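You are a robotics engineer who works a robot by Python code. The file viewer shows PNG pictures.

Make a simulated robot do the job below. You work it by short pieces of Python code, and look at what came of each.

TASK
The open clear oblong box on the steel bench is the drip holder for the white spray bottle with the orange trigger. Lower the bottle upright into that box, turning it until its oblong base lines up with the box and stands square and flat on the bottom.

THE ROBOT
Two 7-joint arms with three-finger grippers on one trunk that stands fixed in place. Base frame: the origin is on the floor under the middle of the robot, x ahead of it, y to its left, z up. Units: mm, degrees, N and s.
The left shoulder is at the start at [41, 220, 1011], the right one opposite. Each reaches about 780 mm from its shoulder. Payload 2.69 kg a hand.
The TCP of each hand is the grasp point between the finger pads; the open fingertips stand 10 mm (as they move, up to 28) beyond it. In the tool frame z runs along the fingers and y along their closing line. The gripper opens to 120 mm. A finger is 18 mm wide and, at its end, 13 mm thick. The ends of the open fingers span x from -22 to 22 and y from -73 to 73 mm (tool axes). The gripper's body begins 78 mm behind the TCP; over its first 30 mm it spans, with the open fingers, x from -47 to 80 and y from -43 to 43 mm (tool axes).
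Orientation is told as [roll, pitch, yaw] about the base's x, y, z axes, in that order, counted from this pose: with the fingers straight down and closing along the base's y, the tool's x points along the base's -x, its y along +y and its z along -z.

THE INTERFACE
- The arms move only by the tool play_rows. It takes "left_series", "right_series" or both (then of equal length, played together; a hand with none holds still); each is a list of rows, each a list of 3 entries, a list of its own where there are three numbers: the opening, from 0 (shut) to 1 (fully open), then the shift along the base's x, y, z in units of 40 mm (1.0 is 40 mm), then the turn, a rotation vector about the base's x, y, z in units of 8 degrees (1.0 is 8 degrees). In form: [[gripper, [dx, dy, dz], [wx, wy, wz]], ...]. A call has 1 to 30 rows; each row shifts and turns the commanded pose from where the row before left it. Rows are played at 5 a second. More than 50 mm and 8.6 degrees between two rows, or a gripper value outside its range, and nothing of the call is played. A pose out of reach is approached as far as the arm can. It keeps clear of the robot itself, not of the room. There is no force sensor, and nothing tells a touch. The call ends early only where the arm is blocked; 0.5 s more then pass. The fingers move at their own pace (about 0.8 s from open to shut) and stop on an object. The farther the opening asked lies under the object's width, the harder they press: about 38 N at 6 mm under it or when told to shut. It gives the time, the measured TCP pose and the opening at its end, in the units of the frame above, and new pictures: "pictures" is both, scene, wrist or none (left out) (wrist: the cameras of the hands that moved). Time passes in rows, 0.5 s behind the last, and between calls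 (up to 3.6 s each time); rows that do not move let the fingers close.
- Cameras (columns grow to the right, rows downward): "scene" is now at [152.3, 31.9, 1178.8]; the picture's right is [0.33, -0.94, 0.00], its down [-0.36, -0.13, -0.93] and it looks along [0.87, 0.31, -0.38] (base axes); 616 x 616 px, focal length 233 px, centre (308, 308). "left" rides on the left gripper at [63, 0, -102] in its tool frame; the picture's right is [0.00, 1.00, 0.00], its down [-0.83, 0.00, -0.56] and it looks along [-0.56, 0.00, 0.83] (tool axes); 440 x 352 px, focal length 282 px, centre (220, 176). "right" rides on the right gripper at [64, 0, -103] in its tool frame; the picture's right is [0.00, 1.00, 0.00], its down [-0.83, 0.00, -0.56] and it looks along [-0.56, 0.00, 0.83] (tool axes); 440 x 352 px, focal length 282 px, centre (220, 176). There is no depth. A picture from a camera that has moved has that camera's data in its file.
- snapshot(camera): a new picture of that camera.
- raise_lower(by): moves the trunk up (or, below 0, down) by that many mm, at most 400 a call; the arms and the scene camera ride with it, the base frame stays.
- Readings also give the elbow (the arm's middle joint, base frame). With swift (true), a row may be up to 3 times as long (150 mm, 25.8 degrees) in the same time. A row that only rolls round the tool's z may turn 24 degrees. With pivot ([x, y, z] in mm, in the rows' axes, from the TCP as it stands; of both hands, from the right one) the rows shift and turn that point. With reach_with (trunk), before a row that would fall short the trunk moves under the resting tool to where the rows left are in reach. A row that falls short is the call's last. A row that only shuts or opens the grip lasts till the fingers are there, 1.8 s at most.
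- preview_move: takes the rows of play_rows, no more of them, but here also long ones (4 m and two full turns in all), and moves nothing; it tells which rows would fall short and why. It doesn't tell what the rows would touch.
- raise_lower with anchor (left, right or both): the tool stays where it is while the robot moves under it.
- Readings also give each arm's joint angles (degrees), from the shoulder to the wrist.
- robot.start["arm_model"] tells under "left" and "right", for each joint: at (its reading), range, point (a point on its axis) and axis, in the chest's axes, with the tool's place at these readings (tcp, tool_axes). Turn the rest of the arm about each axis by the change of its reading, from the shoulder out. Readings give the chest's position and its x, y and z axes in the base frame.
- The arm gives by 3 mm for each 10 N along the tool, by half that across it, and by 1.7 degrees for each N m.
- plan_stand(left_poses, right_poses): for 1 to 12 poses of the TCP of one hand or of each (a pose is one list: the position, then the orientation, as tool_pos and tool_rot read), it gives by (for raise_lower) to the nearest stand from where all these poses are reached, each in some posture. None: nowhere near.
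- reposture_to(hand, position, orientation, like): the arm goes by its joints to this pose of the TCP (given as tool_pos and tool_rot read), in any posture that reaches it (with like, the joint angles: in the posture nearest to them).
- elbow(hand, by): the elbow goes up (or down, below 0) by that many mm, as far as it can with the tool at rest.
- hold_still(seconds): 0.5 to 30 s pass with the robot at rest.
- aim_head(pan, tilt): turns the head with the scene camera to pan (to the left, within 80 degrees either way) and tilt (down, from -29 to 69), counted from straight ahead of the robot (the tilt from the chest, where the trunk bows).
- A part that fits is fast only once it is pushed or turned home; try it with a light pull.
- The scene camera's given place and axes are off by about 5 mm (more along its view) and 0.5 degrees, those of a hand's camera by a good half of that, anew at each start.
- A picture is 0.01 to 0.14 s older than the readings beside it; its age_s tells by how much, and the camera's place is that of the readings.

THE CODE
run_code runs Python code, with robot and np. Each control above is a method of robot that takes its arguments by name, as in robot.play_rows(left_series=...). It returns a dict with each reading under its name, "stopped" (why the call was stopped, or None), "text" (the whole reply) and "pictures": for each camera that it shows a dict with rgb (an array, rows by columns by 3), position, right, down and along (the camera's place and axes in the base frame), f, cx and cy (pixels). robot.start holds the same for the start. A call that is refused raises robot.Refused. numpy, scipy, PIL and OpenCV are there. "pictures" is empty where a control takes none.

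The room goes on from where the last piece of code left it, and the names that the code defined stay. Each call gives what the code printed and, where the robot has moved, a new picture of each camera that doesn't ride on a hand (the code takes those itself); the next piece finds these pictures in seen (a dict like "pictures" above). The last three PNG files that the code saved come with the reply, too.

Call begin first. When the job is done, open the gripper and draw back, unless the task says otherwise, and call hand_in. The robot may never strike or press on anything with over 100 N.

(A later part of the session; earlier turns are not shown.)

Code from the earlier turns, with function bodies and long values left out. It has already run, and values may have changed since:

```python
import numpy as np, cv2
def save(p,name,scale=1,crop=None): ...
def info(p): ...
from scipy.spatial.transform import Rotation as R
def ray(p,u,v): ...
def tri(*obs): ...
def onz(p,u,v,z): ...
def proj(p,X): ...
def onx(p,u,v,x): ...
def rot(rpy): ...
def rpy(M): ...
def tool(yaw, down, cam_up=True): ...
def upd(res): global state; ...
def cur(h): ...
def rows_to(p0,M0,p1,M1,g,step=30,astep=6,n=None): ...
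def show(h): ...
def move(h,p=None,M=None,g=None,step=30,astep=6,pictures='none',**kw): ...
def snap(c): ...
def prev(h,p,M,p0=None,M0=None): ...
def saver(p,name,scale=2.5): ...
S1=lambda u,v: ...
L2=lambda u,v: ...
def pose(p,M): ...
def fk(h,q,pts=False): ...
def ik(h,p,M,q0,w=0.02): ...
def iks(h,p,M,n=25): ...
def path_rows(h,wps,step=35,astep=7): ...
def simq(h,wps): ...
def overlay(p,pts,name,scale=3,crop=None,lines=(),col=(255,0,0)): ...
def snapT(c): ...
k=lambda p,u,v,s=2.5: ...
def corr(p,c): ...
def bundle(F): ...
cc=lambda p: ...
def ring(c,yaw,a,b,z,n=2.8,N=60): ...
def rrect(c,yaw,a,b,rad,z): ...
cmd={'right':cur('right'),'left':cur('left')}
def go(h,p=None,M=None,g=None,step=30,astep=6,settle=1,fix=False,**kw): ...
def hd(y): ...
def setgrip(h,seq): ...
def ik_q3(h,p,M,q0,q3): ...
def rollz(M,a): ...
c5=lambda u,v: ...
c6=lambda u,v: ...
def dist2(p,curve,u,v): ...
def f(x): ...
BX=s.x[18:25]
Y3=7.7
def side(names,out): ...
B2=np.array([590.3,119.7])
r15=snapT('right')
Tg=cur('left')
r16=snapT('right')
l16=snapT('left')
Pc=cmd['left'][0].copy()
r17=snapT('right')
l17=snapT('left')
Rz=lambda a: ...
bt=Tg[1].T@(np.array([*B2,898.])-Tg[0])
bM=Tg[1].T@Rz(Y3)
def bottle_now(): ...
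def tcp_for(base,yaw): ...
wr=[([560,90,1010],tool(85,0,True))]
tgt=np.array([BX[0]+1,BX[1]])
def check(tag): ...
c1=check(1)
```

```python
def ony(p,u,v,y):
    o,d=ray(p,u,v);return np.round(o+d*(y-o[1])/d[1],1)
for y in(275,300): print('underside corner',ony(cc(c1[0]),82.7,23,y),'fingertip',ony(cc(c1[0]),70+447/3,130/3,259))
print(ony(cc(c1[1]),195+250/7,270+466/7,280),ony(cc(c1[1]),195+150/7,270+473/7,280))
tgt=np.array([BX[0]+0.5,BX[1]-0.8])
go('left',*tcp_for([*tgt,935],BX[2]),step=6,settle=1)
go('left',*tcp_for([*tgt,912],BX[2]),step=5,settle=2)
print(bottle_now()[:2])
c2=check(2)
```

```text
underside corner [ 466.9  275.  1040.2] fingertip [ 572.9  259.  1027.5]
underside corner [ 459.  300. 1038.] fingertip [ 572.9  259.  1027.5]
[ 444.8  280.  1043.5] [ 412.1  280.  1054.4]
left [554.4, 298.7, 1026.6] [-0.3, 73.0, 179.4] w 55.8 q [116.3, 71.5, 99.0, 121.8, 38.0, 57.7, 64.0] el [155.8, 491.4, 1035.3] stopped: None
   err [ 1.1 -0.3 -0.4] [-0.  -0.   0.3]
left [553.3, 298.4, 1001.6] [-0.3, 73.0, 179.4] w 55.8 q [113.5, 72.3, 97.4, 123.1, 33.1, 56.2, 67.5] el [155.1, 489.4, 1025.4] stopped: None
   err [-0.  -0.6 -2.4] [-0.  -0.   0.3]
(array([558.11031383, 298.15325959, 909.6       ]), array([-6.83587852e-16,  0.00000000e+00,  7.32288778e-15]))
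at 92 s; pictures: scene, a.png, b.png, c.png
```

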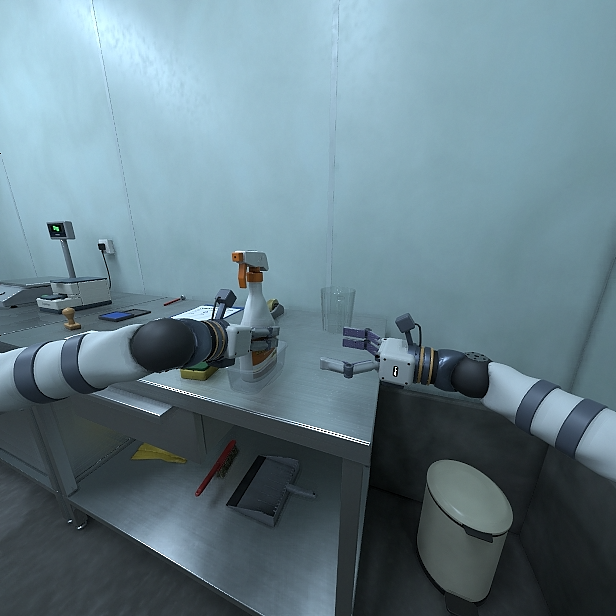

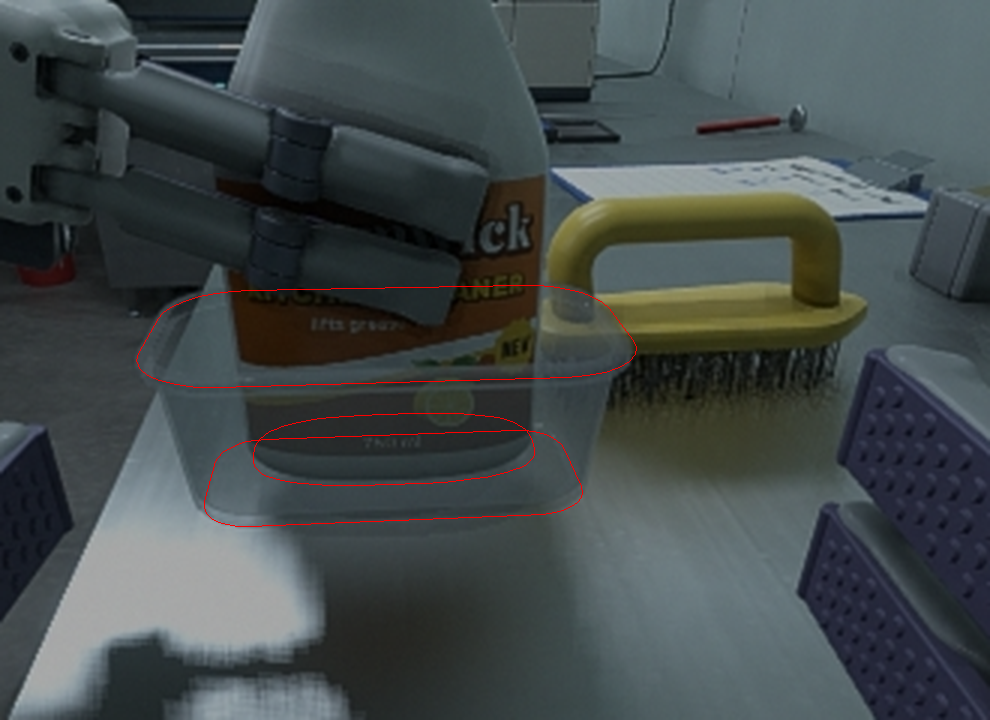

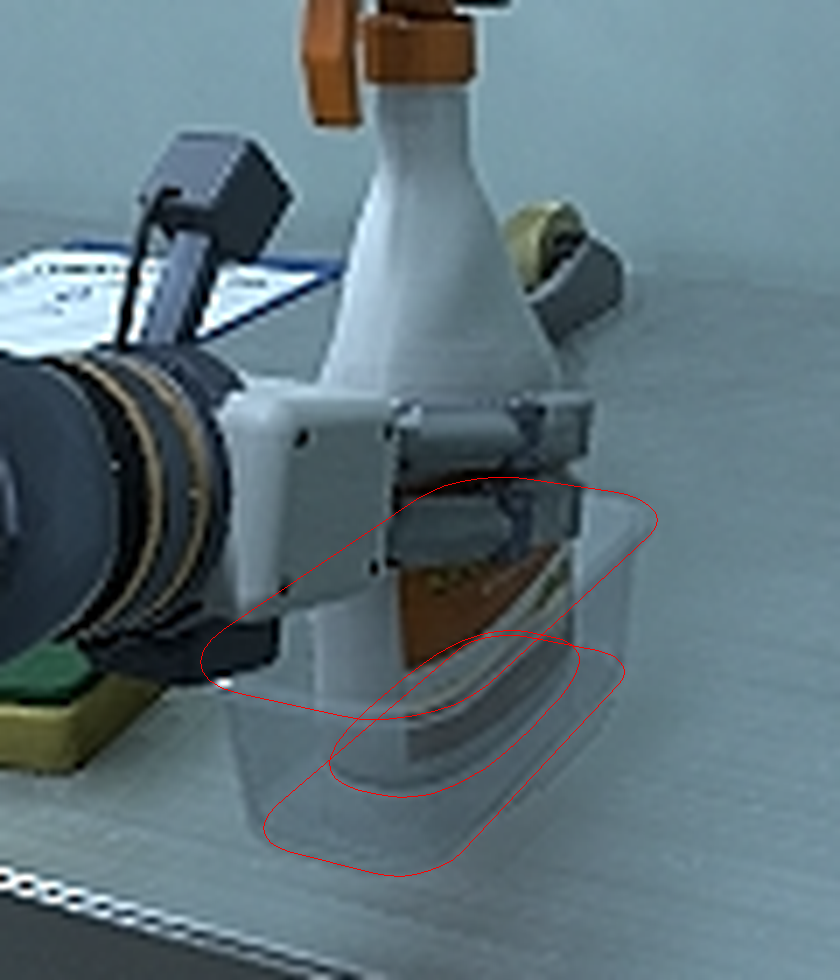

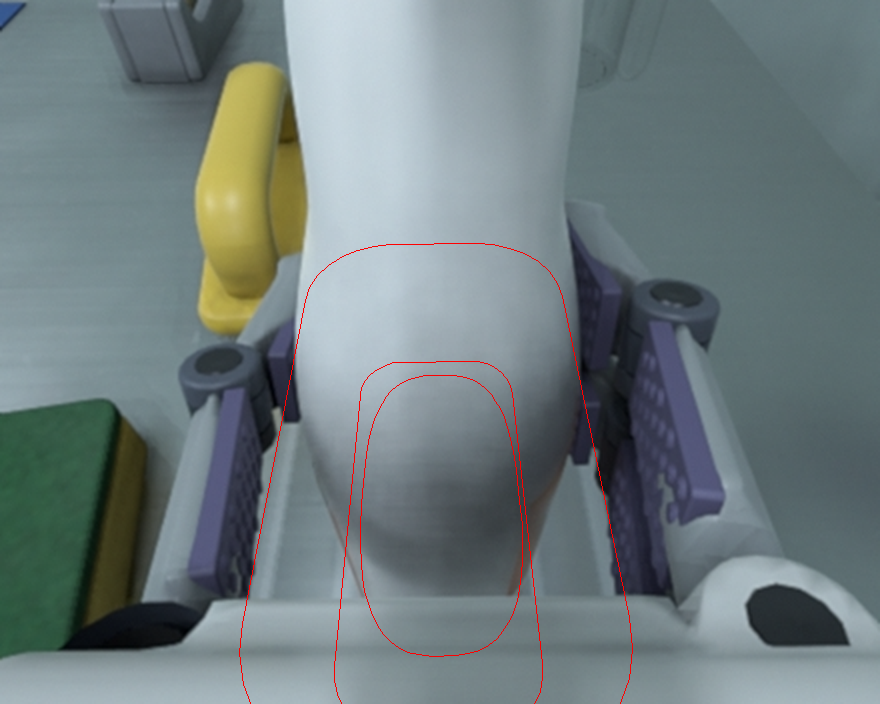

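```python
tgt=np.array([BX[0]+0.3,BX[1]+0.3])
for z in(906,903.5,902,900.5,899,898):
    go('left',*tcp_for([*tgt,z],BX[2]),step=3,settle=1)
    b,e,_=bottle_now();print('  cmd',z,'base',b.round(1),e.round(1))
    if b[2]-z>0.8: break
c3=check(3)
```

```text
left [552.7, 301.0, 996.9] [-0.3, 73.0, 179.4] w 55.8 q [112.9, 72.8, 97.0, 123.1, 32.2, 55.4, 67.9] el [153.8, 489.5, 1024.1] stopped: None
   err [-0.4  0.9 -1.1] [-0.  -0.   0.3]
  cmd 906 base [557.5 300.8 904.9] [-0.  0.  0.]
left [552.0, 301.2, 995.4] [-0.2, 73.0, 179.4] w 55.8 q [112.6, 72.9, 96.9, 123.3, 31.8, 55.3, 68.3] el [153.8, 489.5, 1024.1] stopped: None
   err [-1.1  1.1 -0.1] [-0.   0.   0.2]
  cmd 903.5 base [556.8 300.9 903.4] [-0.   0.  -0.1]
left [551.0, 299.9, 994.7] [-0.3, 73.1, 179.4] w 55.8 q [112.5, 72.9, 96.8, 123.4, 31.4, 55.2, 68.5] el [153.8, 489.5, 1024.1] stopped: None
   err [-2.1 -0.2  0.7] [-0.  -0.1  0.3]
  cmd 902 base [556.  299.7 902.7] [-0.  -0.1  0. ]
left [551.1, 299.9, 994.6] [-0.3, 73.0, 179.4] w 55.8 q [112.4, 72.9, 96.7, 123.2, 31.5, 55.1, 68.5] el [153.8, 489.5, 1024.1] stopped: None
   err [-2.  -0.2  2.1] [-0.  -0.   0.3]
  cmd 900.5 base [555.9 299.7 902.6] [-0.  0.  0.]
at 94 s; pictures: scene, a.png, b.png, c.png
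```

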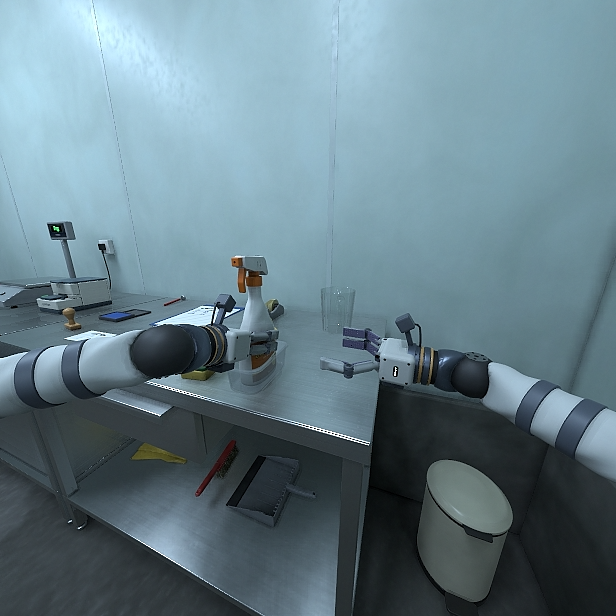

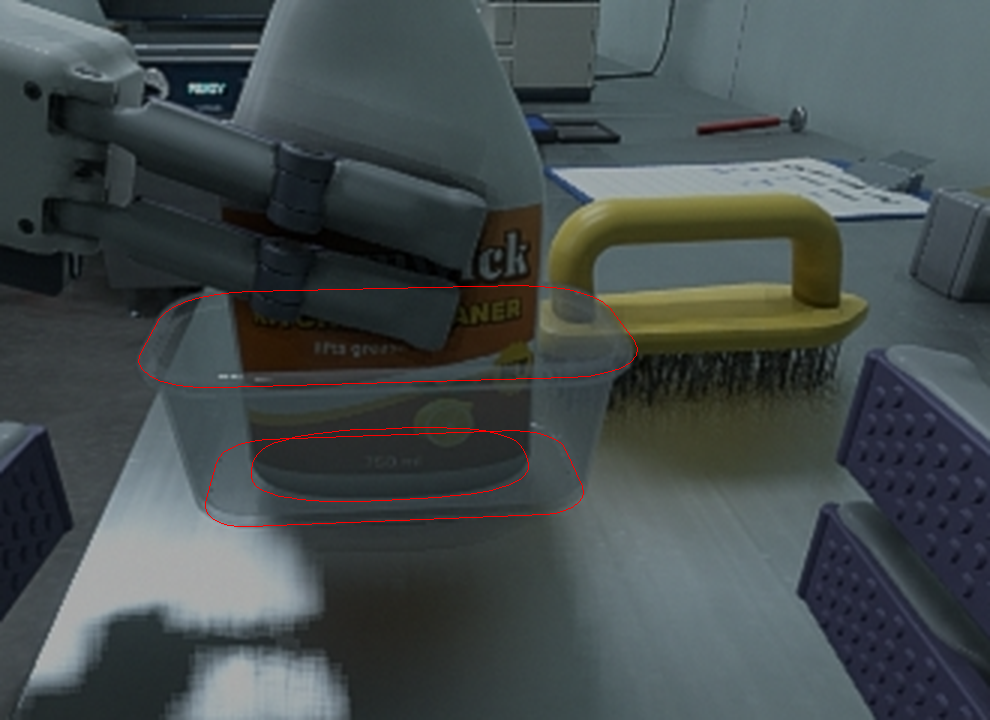

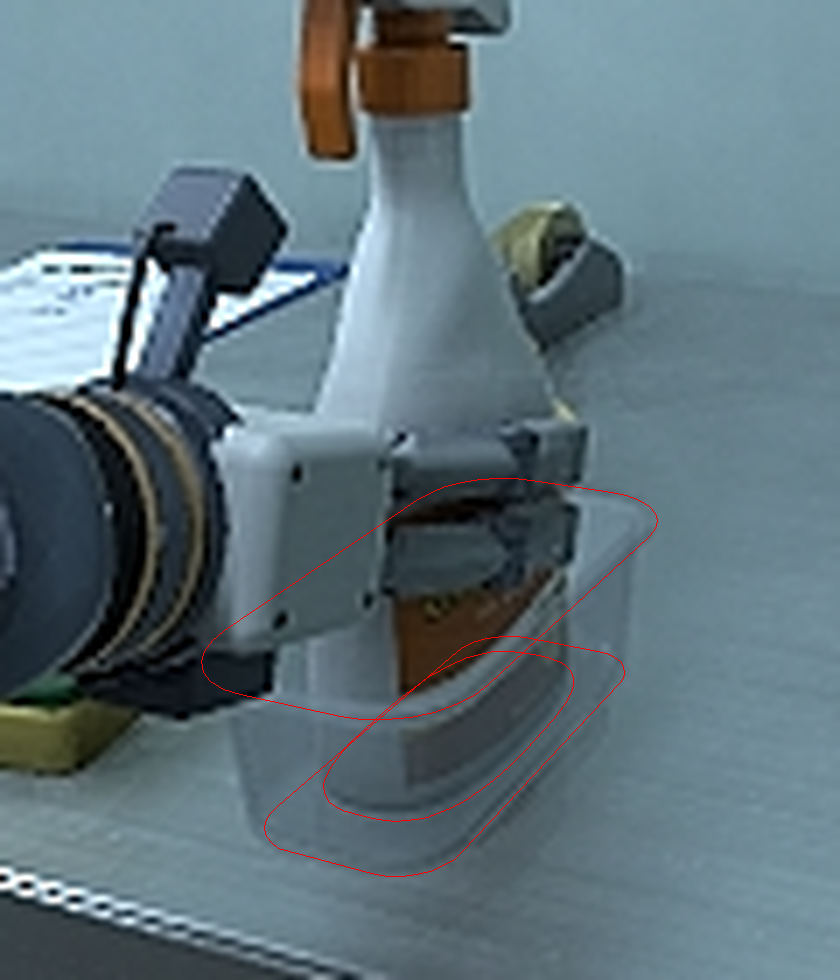

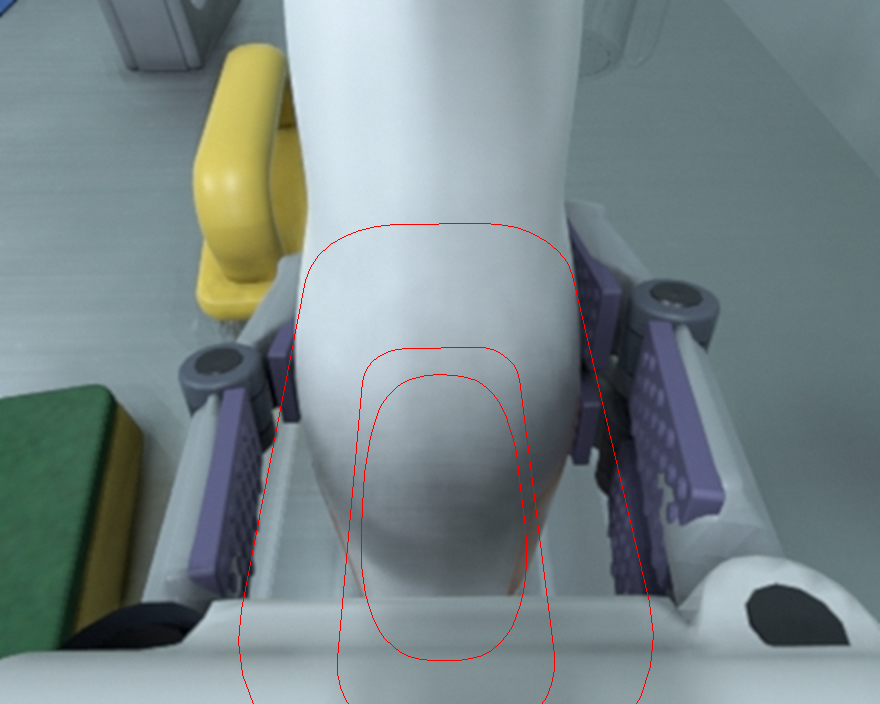

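```python
go('left',*tcp_for([*tgt,902.3],BX[2]),step=3,settle=1)
ra=snapT('right')
setgrip('left',[0.45,0.5,0.55,0.62,0.7,0.7])
rb=snapT('right')
go('left',cmd['left'][0]+[0,0,6],step=3)
setgrip('left',[0.8,0.9,1.0,1.0])
rc=snapT('right');lc=snapT('left')
for p_,n in((ra,'a.png'),(rb,'b.png'),(rc,'c.png')): save(p_,n,3.2,(100,0,300,200))
side(['a.png','b.png','c.png'],'w.png');save(lc,'l.png',2)
P0=cmd['left'][0].copy();M0=cmd['left'][1]
wl=[(P0+[-72,0,12],M0),(P0+[-85,10,70],tool(0,28,True)),([450,400,1130],tool(-15,35,True))]
simq('left',wl);print(robot.preview_move(left_series=path_rows('left',wl,20,5))['text'])
```

```text
left [551.1, 299.9, 994.6] [-0.3, 73.0, 179.4] w 55.8 q [112.5, 72.9, 96.7, 123.2, 31.6, 55.2, 68.4] el [153.8, 489.5, 1024.1] stopped: None
   err [-2.  -0.2  0.3] [-0.  -0.   0.3]
left [551.8, 300.3, 993.7] [-0.2, 73.0, 179.5] w 83.8 q [112.5, 72.9, 96.6, 123.2, 31.5, 55.1, 68.5] el [153.8, 489.5, 1024.1] stopped: None
left [551.9, 300.4, 997.9] [-0.2, 73.0, 179.4] w 83.8 q [113.2, 72.8, 96.9, 123.0, 32.6, 55.4, 67.8] el [152.3, 489.0, 1027.8] stopped: None
   err [-1.2  0.3 -2.4] [-0.   0.   0.2]
left [551.9, 300.5, 997.9] [-0.2, 73.0, 179.4] w 119.9 q [113.2, 72.8, 96.9, 123.0, 32.6, 55.4, 67.8] el [152.3, 489.0, 1027.8] stopped: None
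[116.  83.  99. 138.  37.  61.  69.] 0.0 el [  99.  506. 1028.]
[128.  78. 107. 128.  66.  76.  52.] 0.0 el [ 121.  498. 1053.]
[135.  81. 114.  99.  96.  82.   8.] 0.0 el [ 101.  503. 1058.]
every row is in reach
at 101 s; pictures: scene, c.png, w.png, l.png
```

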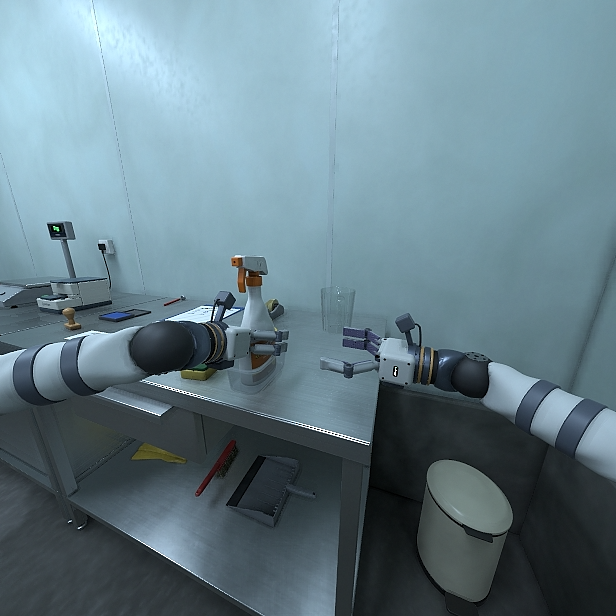

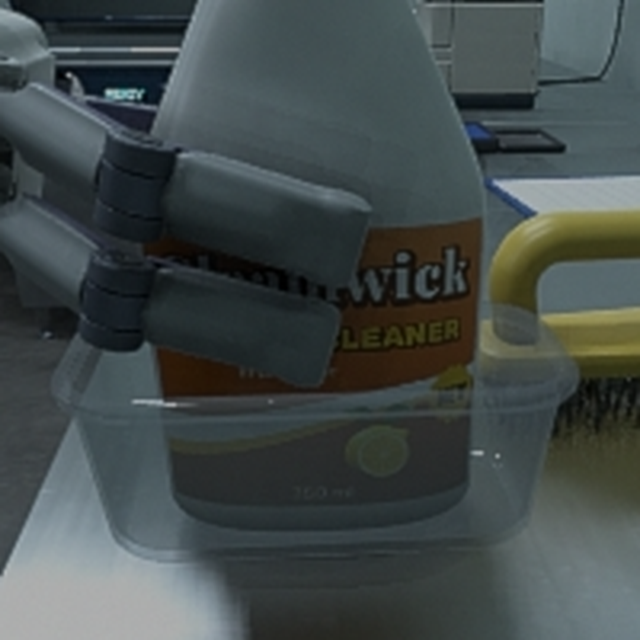

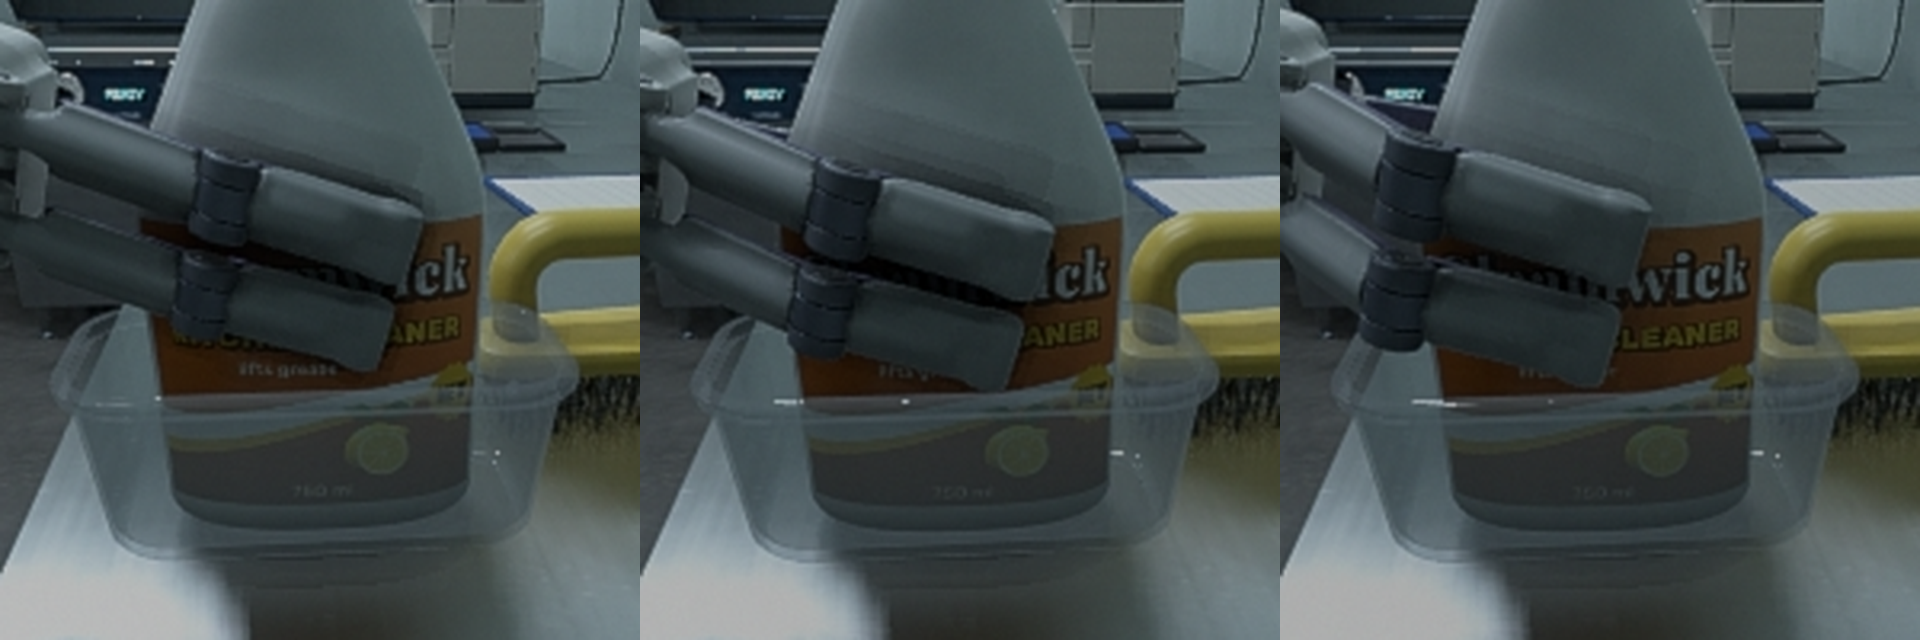

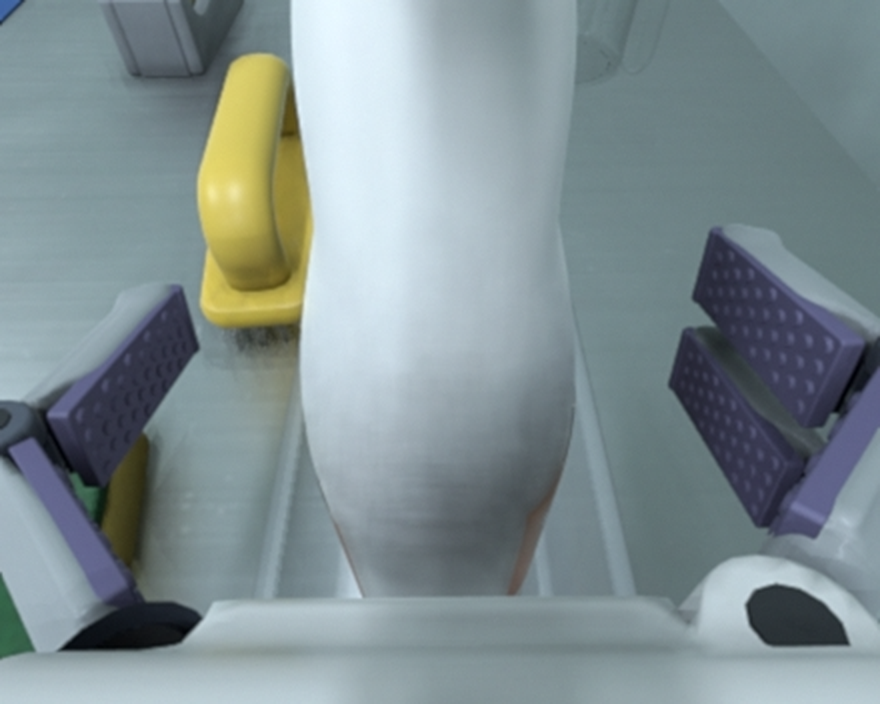

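```python
go('left',P0+[-72,0,14],M0,step=10,settle=1)
ld=snapT('left')
wl=[([445,300,1060],tool(0,28,True))]
print(robot.preview_move(left_series=path_rows('left',wl,20,5))['text'])
go('left',*wl[0],step=12,astep=3,settle=2)
le=snapT('left');re_=snapT('right');se=snapT('scene')
Bf=np.array([556.2,299.8])
Ls=[ring(Bf,0,52.5,28,z) for z in(905,1006)]+[rrect(BX[:2],*BX[2:]),ring(Bf,0,13.5,13.5,1096,2)]
save(ld,'a.png',3,(100,0,340,320));overlay(cc(le),[],'b.png',3,(100,0,340,320),Ls);side(['a.png','b.png'],'w.png')
save(re_,'r.png',3,(70,0,400,240));overlay(cc(se),[],'s.png',6,(190,240,320,410),Ls)
```

```text
left [481.0, 297.6, 1012.9] [-0.2, 73.0, 179.5] w 119.9 q [117.1, 83.0, 98.4, 138.4, 37.1, 61.2, 68.8] el [102.0, 505.0, 1029.5] stopped: None
   err [-0.1 -2.5 -1.4] [-0.   0.   0.3]
every row is in reach
left [444.5, 301.6, 1057.8] [0.2, 62.0, -179.9] w 119.9 q [129.7, 80.3, 106.3, 134.8, 66.4, 76.6, 56.3] el [108.5, 504.1, 1052.6] stopped: None
   err [-0.5  1.6 -2.2] [-0.1 -0.  -0.1]
at 105 s; pictures: scene, w.png, r.png, s.png
```

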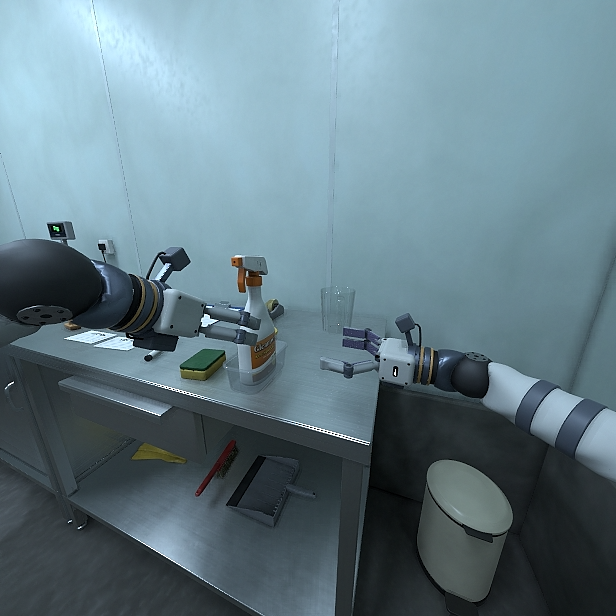

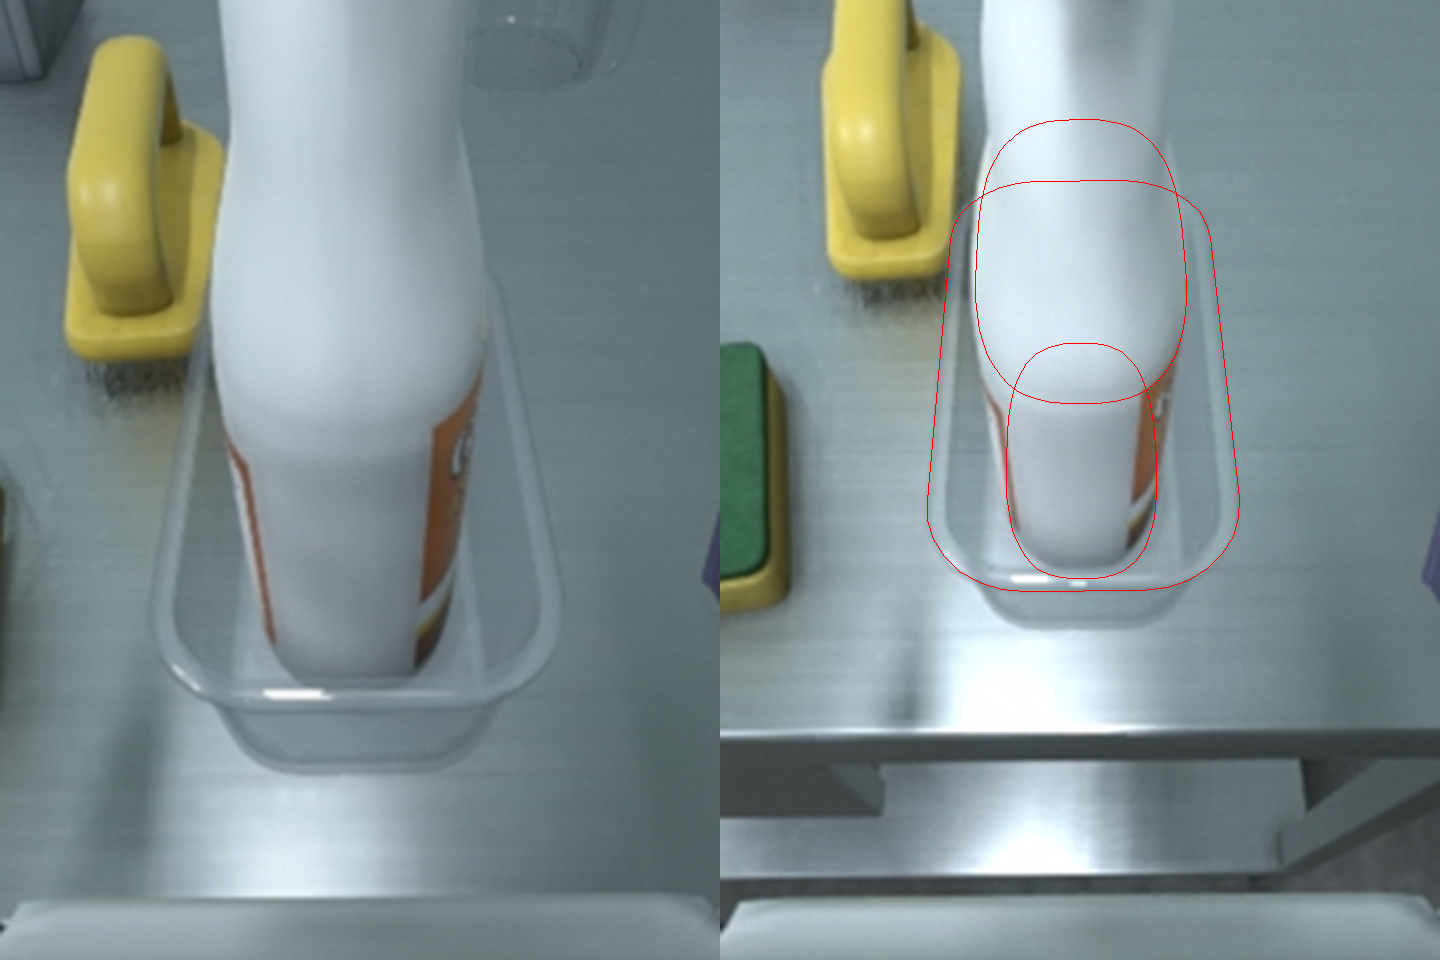

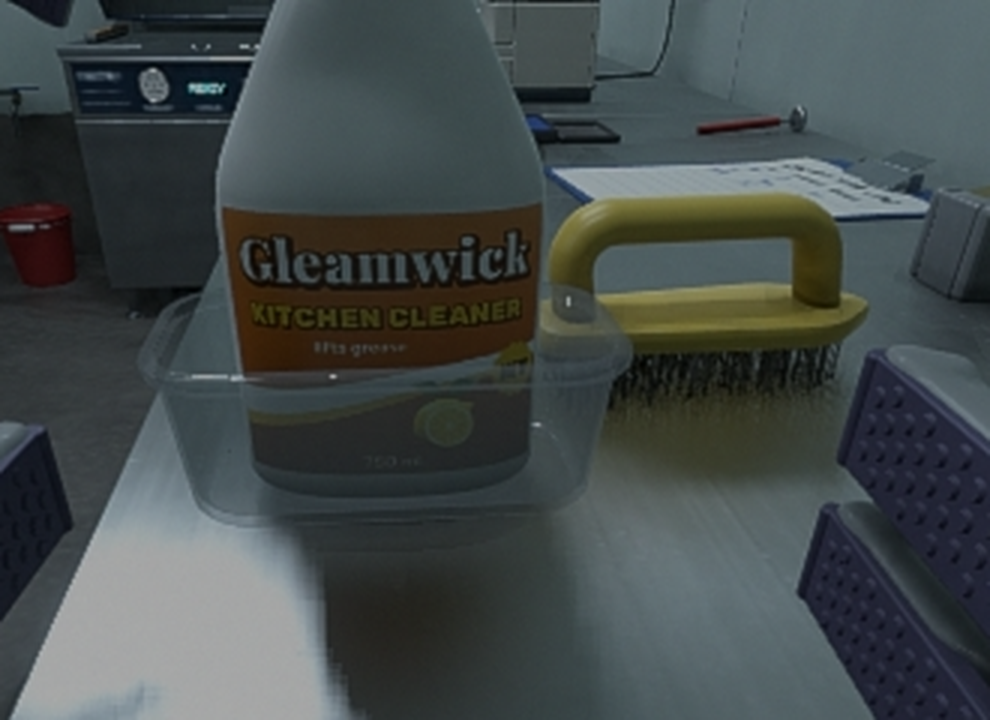

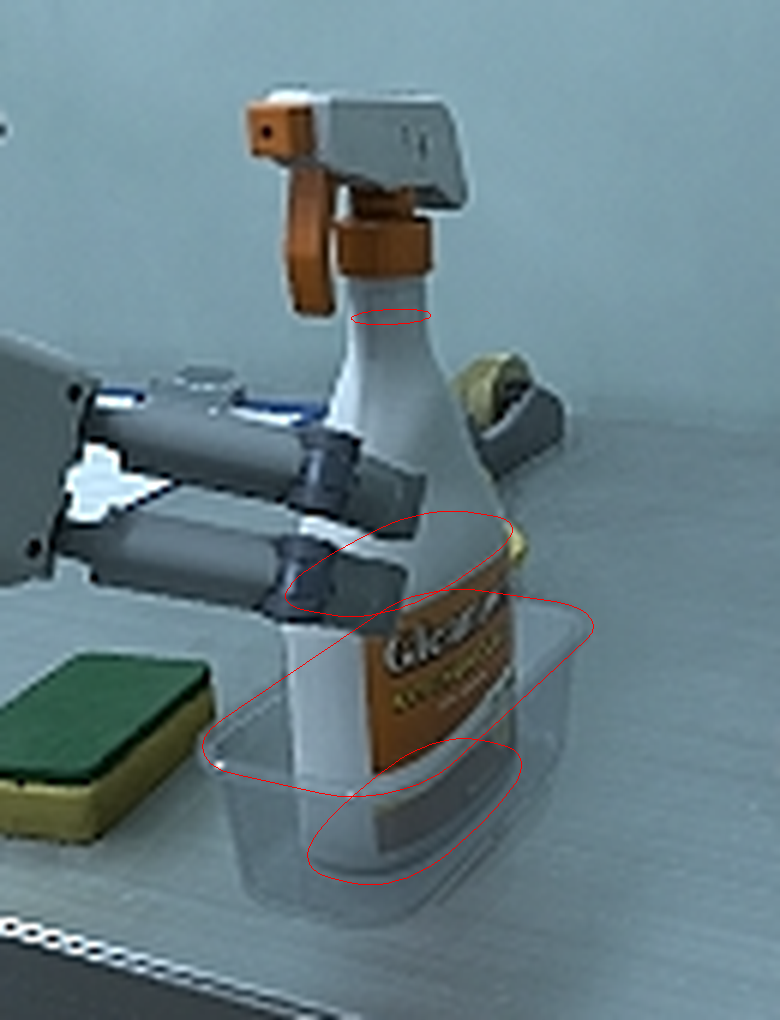

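```python
wl=[([420,330,1100],tool(0,32,True)),([400,450,1130],tool(0,35,True))]
pv=robot.preview_move(left_series=path_rows('left',wl,20,5))['text'];print(pv)
if pv.startswith('every'):
    for w_ in wl: go('left',*w_,step=20,astep=4,settle=0)
go('right',[545,-60,1050],tool(80,5,True),step=25,astep=4)
upd(robot.hold_still(seconds=2))
sf=snapT('scene');save(sf,'s.png',5,(160,230,380,420));save(snapT('right'),'r.png',2)
```

```text
every row is in reach
left [419.1, 330.5, 1097.0] [0.2, 58.2, 179.7] w 119.9 q [136.8, 81.5, 110.8, 127.9, 79.9, 84.0, 46.0] el [96.0, 504.0, 1057.7] stopped: None
   err [-0.9  0.5 -3. ] [-0.1 -0.2 -0.5]
left [401.4, 449.4, 1130.3] [0.0, 54.8, 179.8] w 119.9 q [141.3, 88.2, 112.4, 107.0, 88.9, 88.4, 18.7] el [65.7, 506.9, 1043.4] stopped: None
   err [ 1.4 -0.6  0.3] [ 0.   0.2 -0.2]
right [544.9, -58.5, 1046.0] [0.3, 85.4, -100.1] w 119.9 q [112.8, 43.3, 94.3, 77.1, -11.8, -47.1, 103.1] el [268.0, -398.1, 1032.5] stopped: None
   err [-0.1  1.5 -4. ] [ 0.4 -0.1 -0.4]
at 112 s; pictures: scene, s.png, r.png
```

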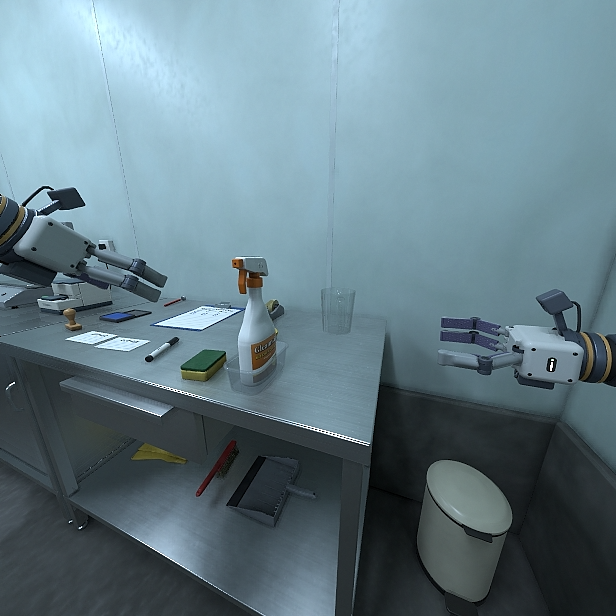

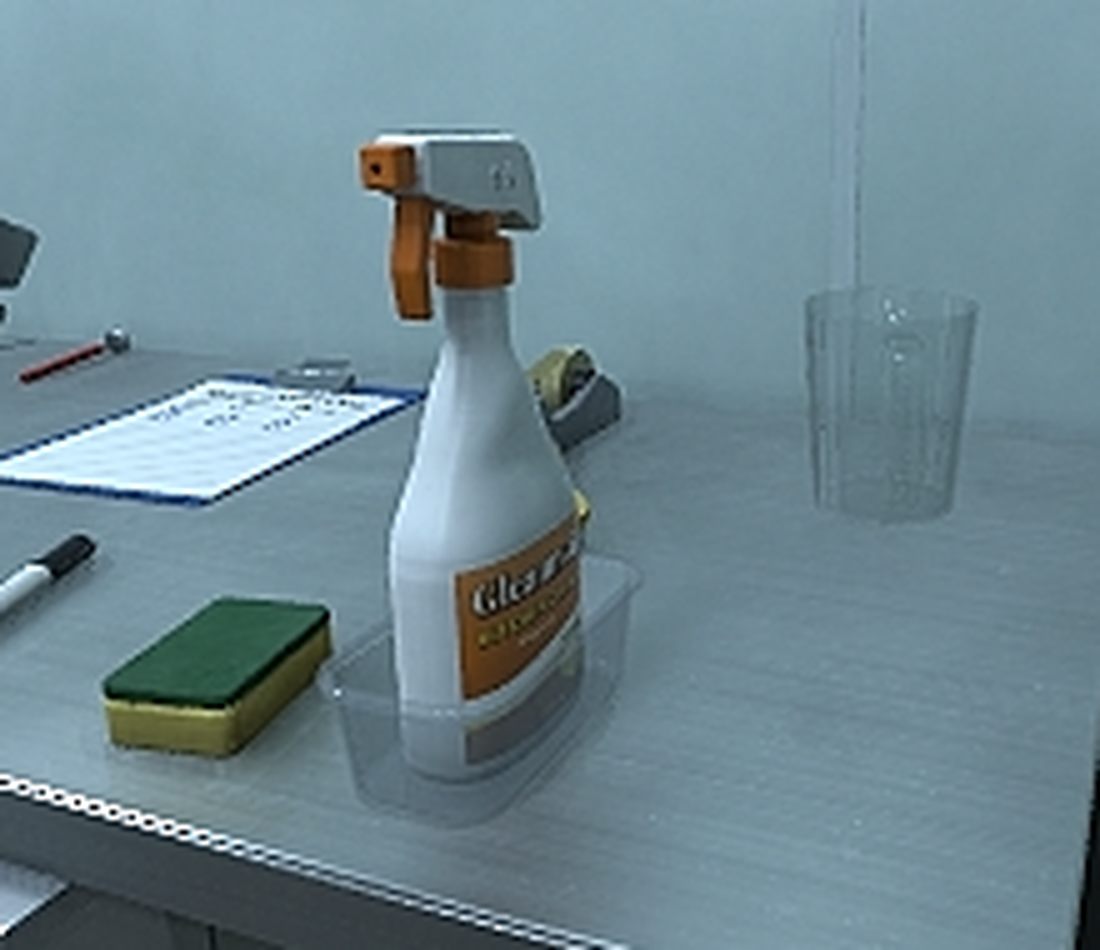

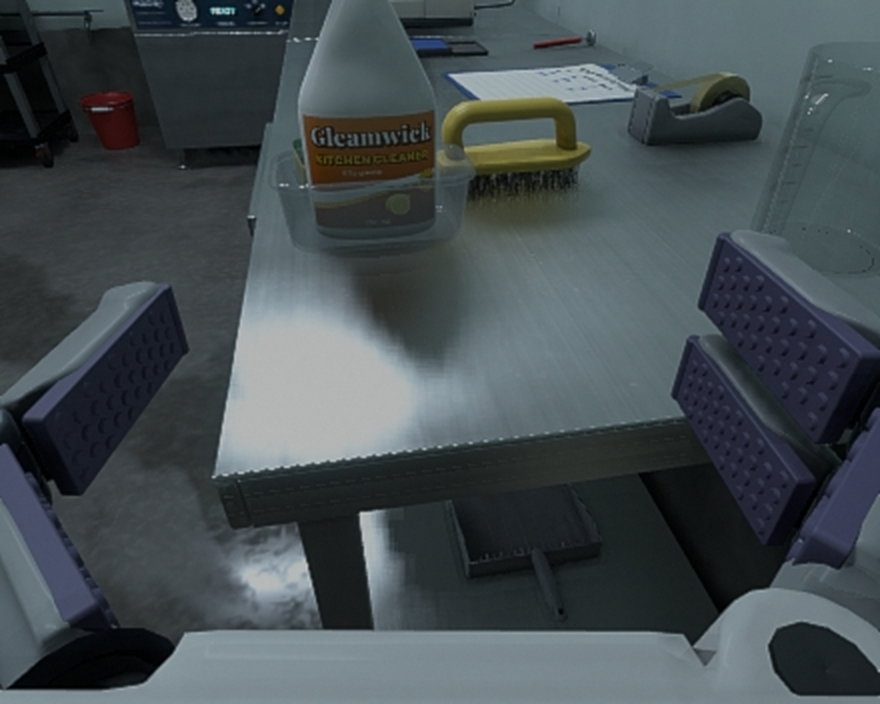

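Request:
hand_in()

```text
Handed in.
```

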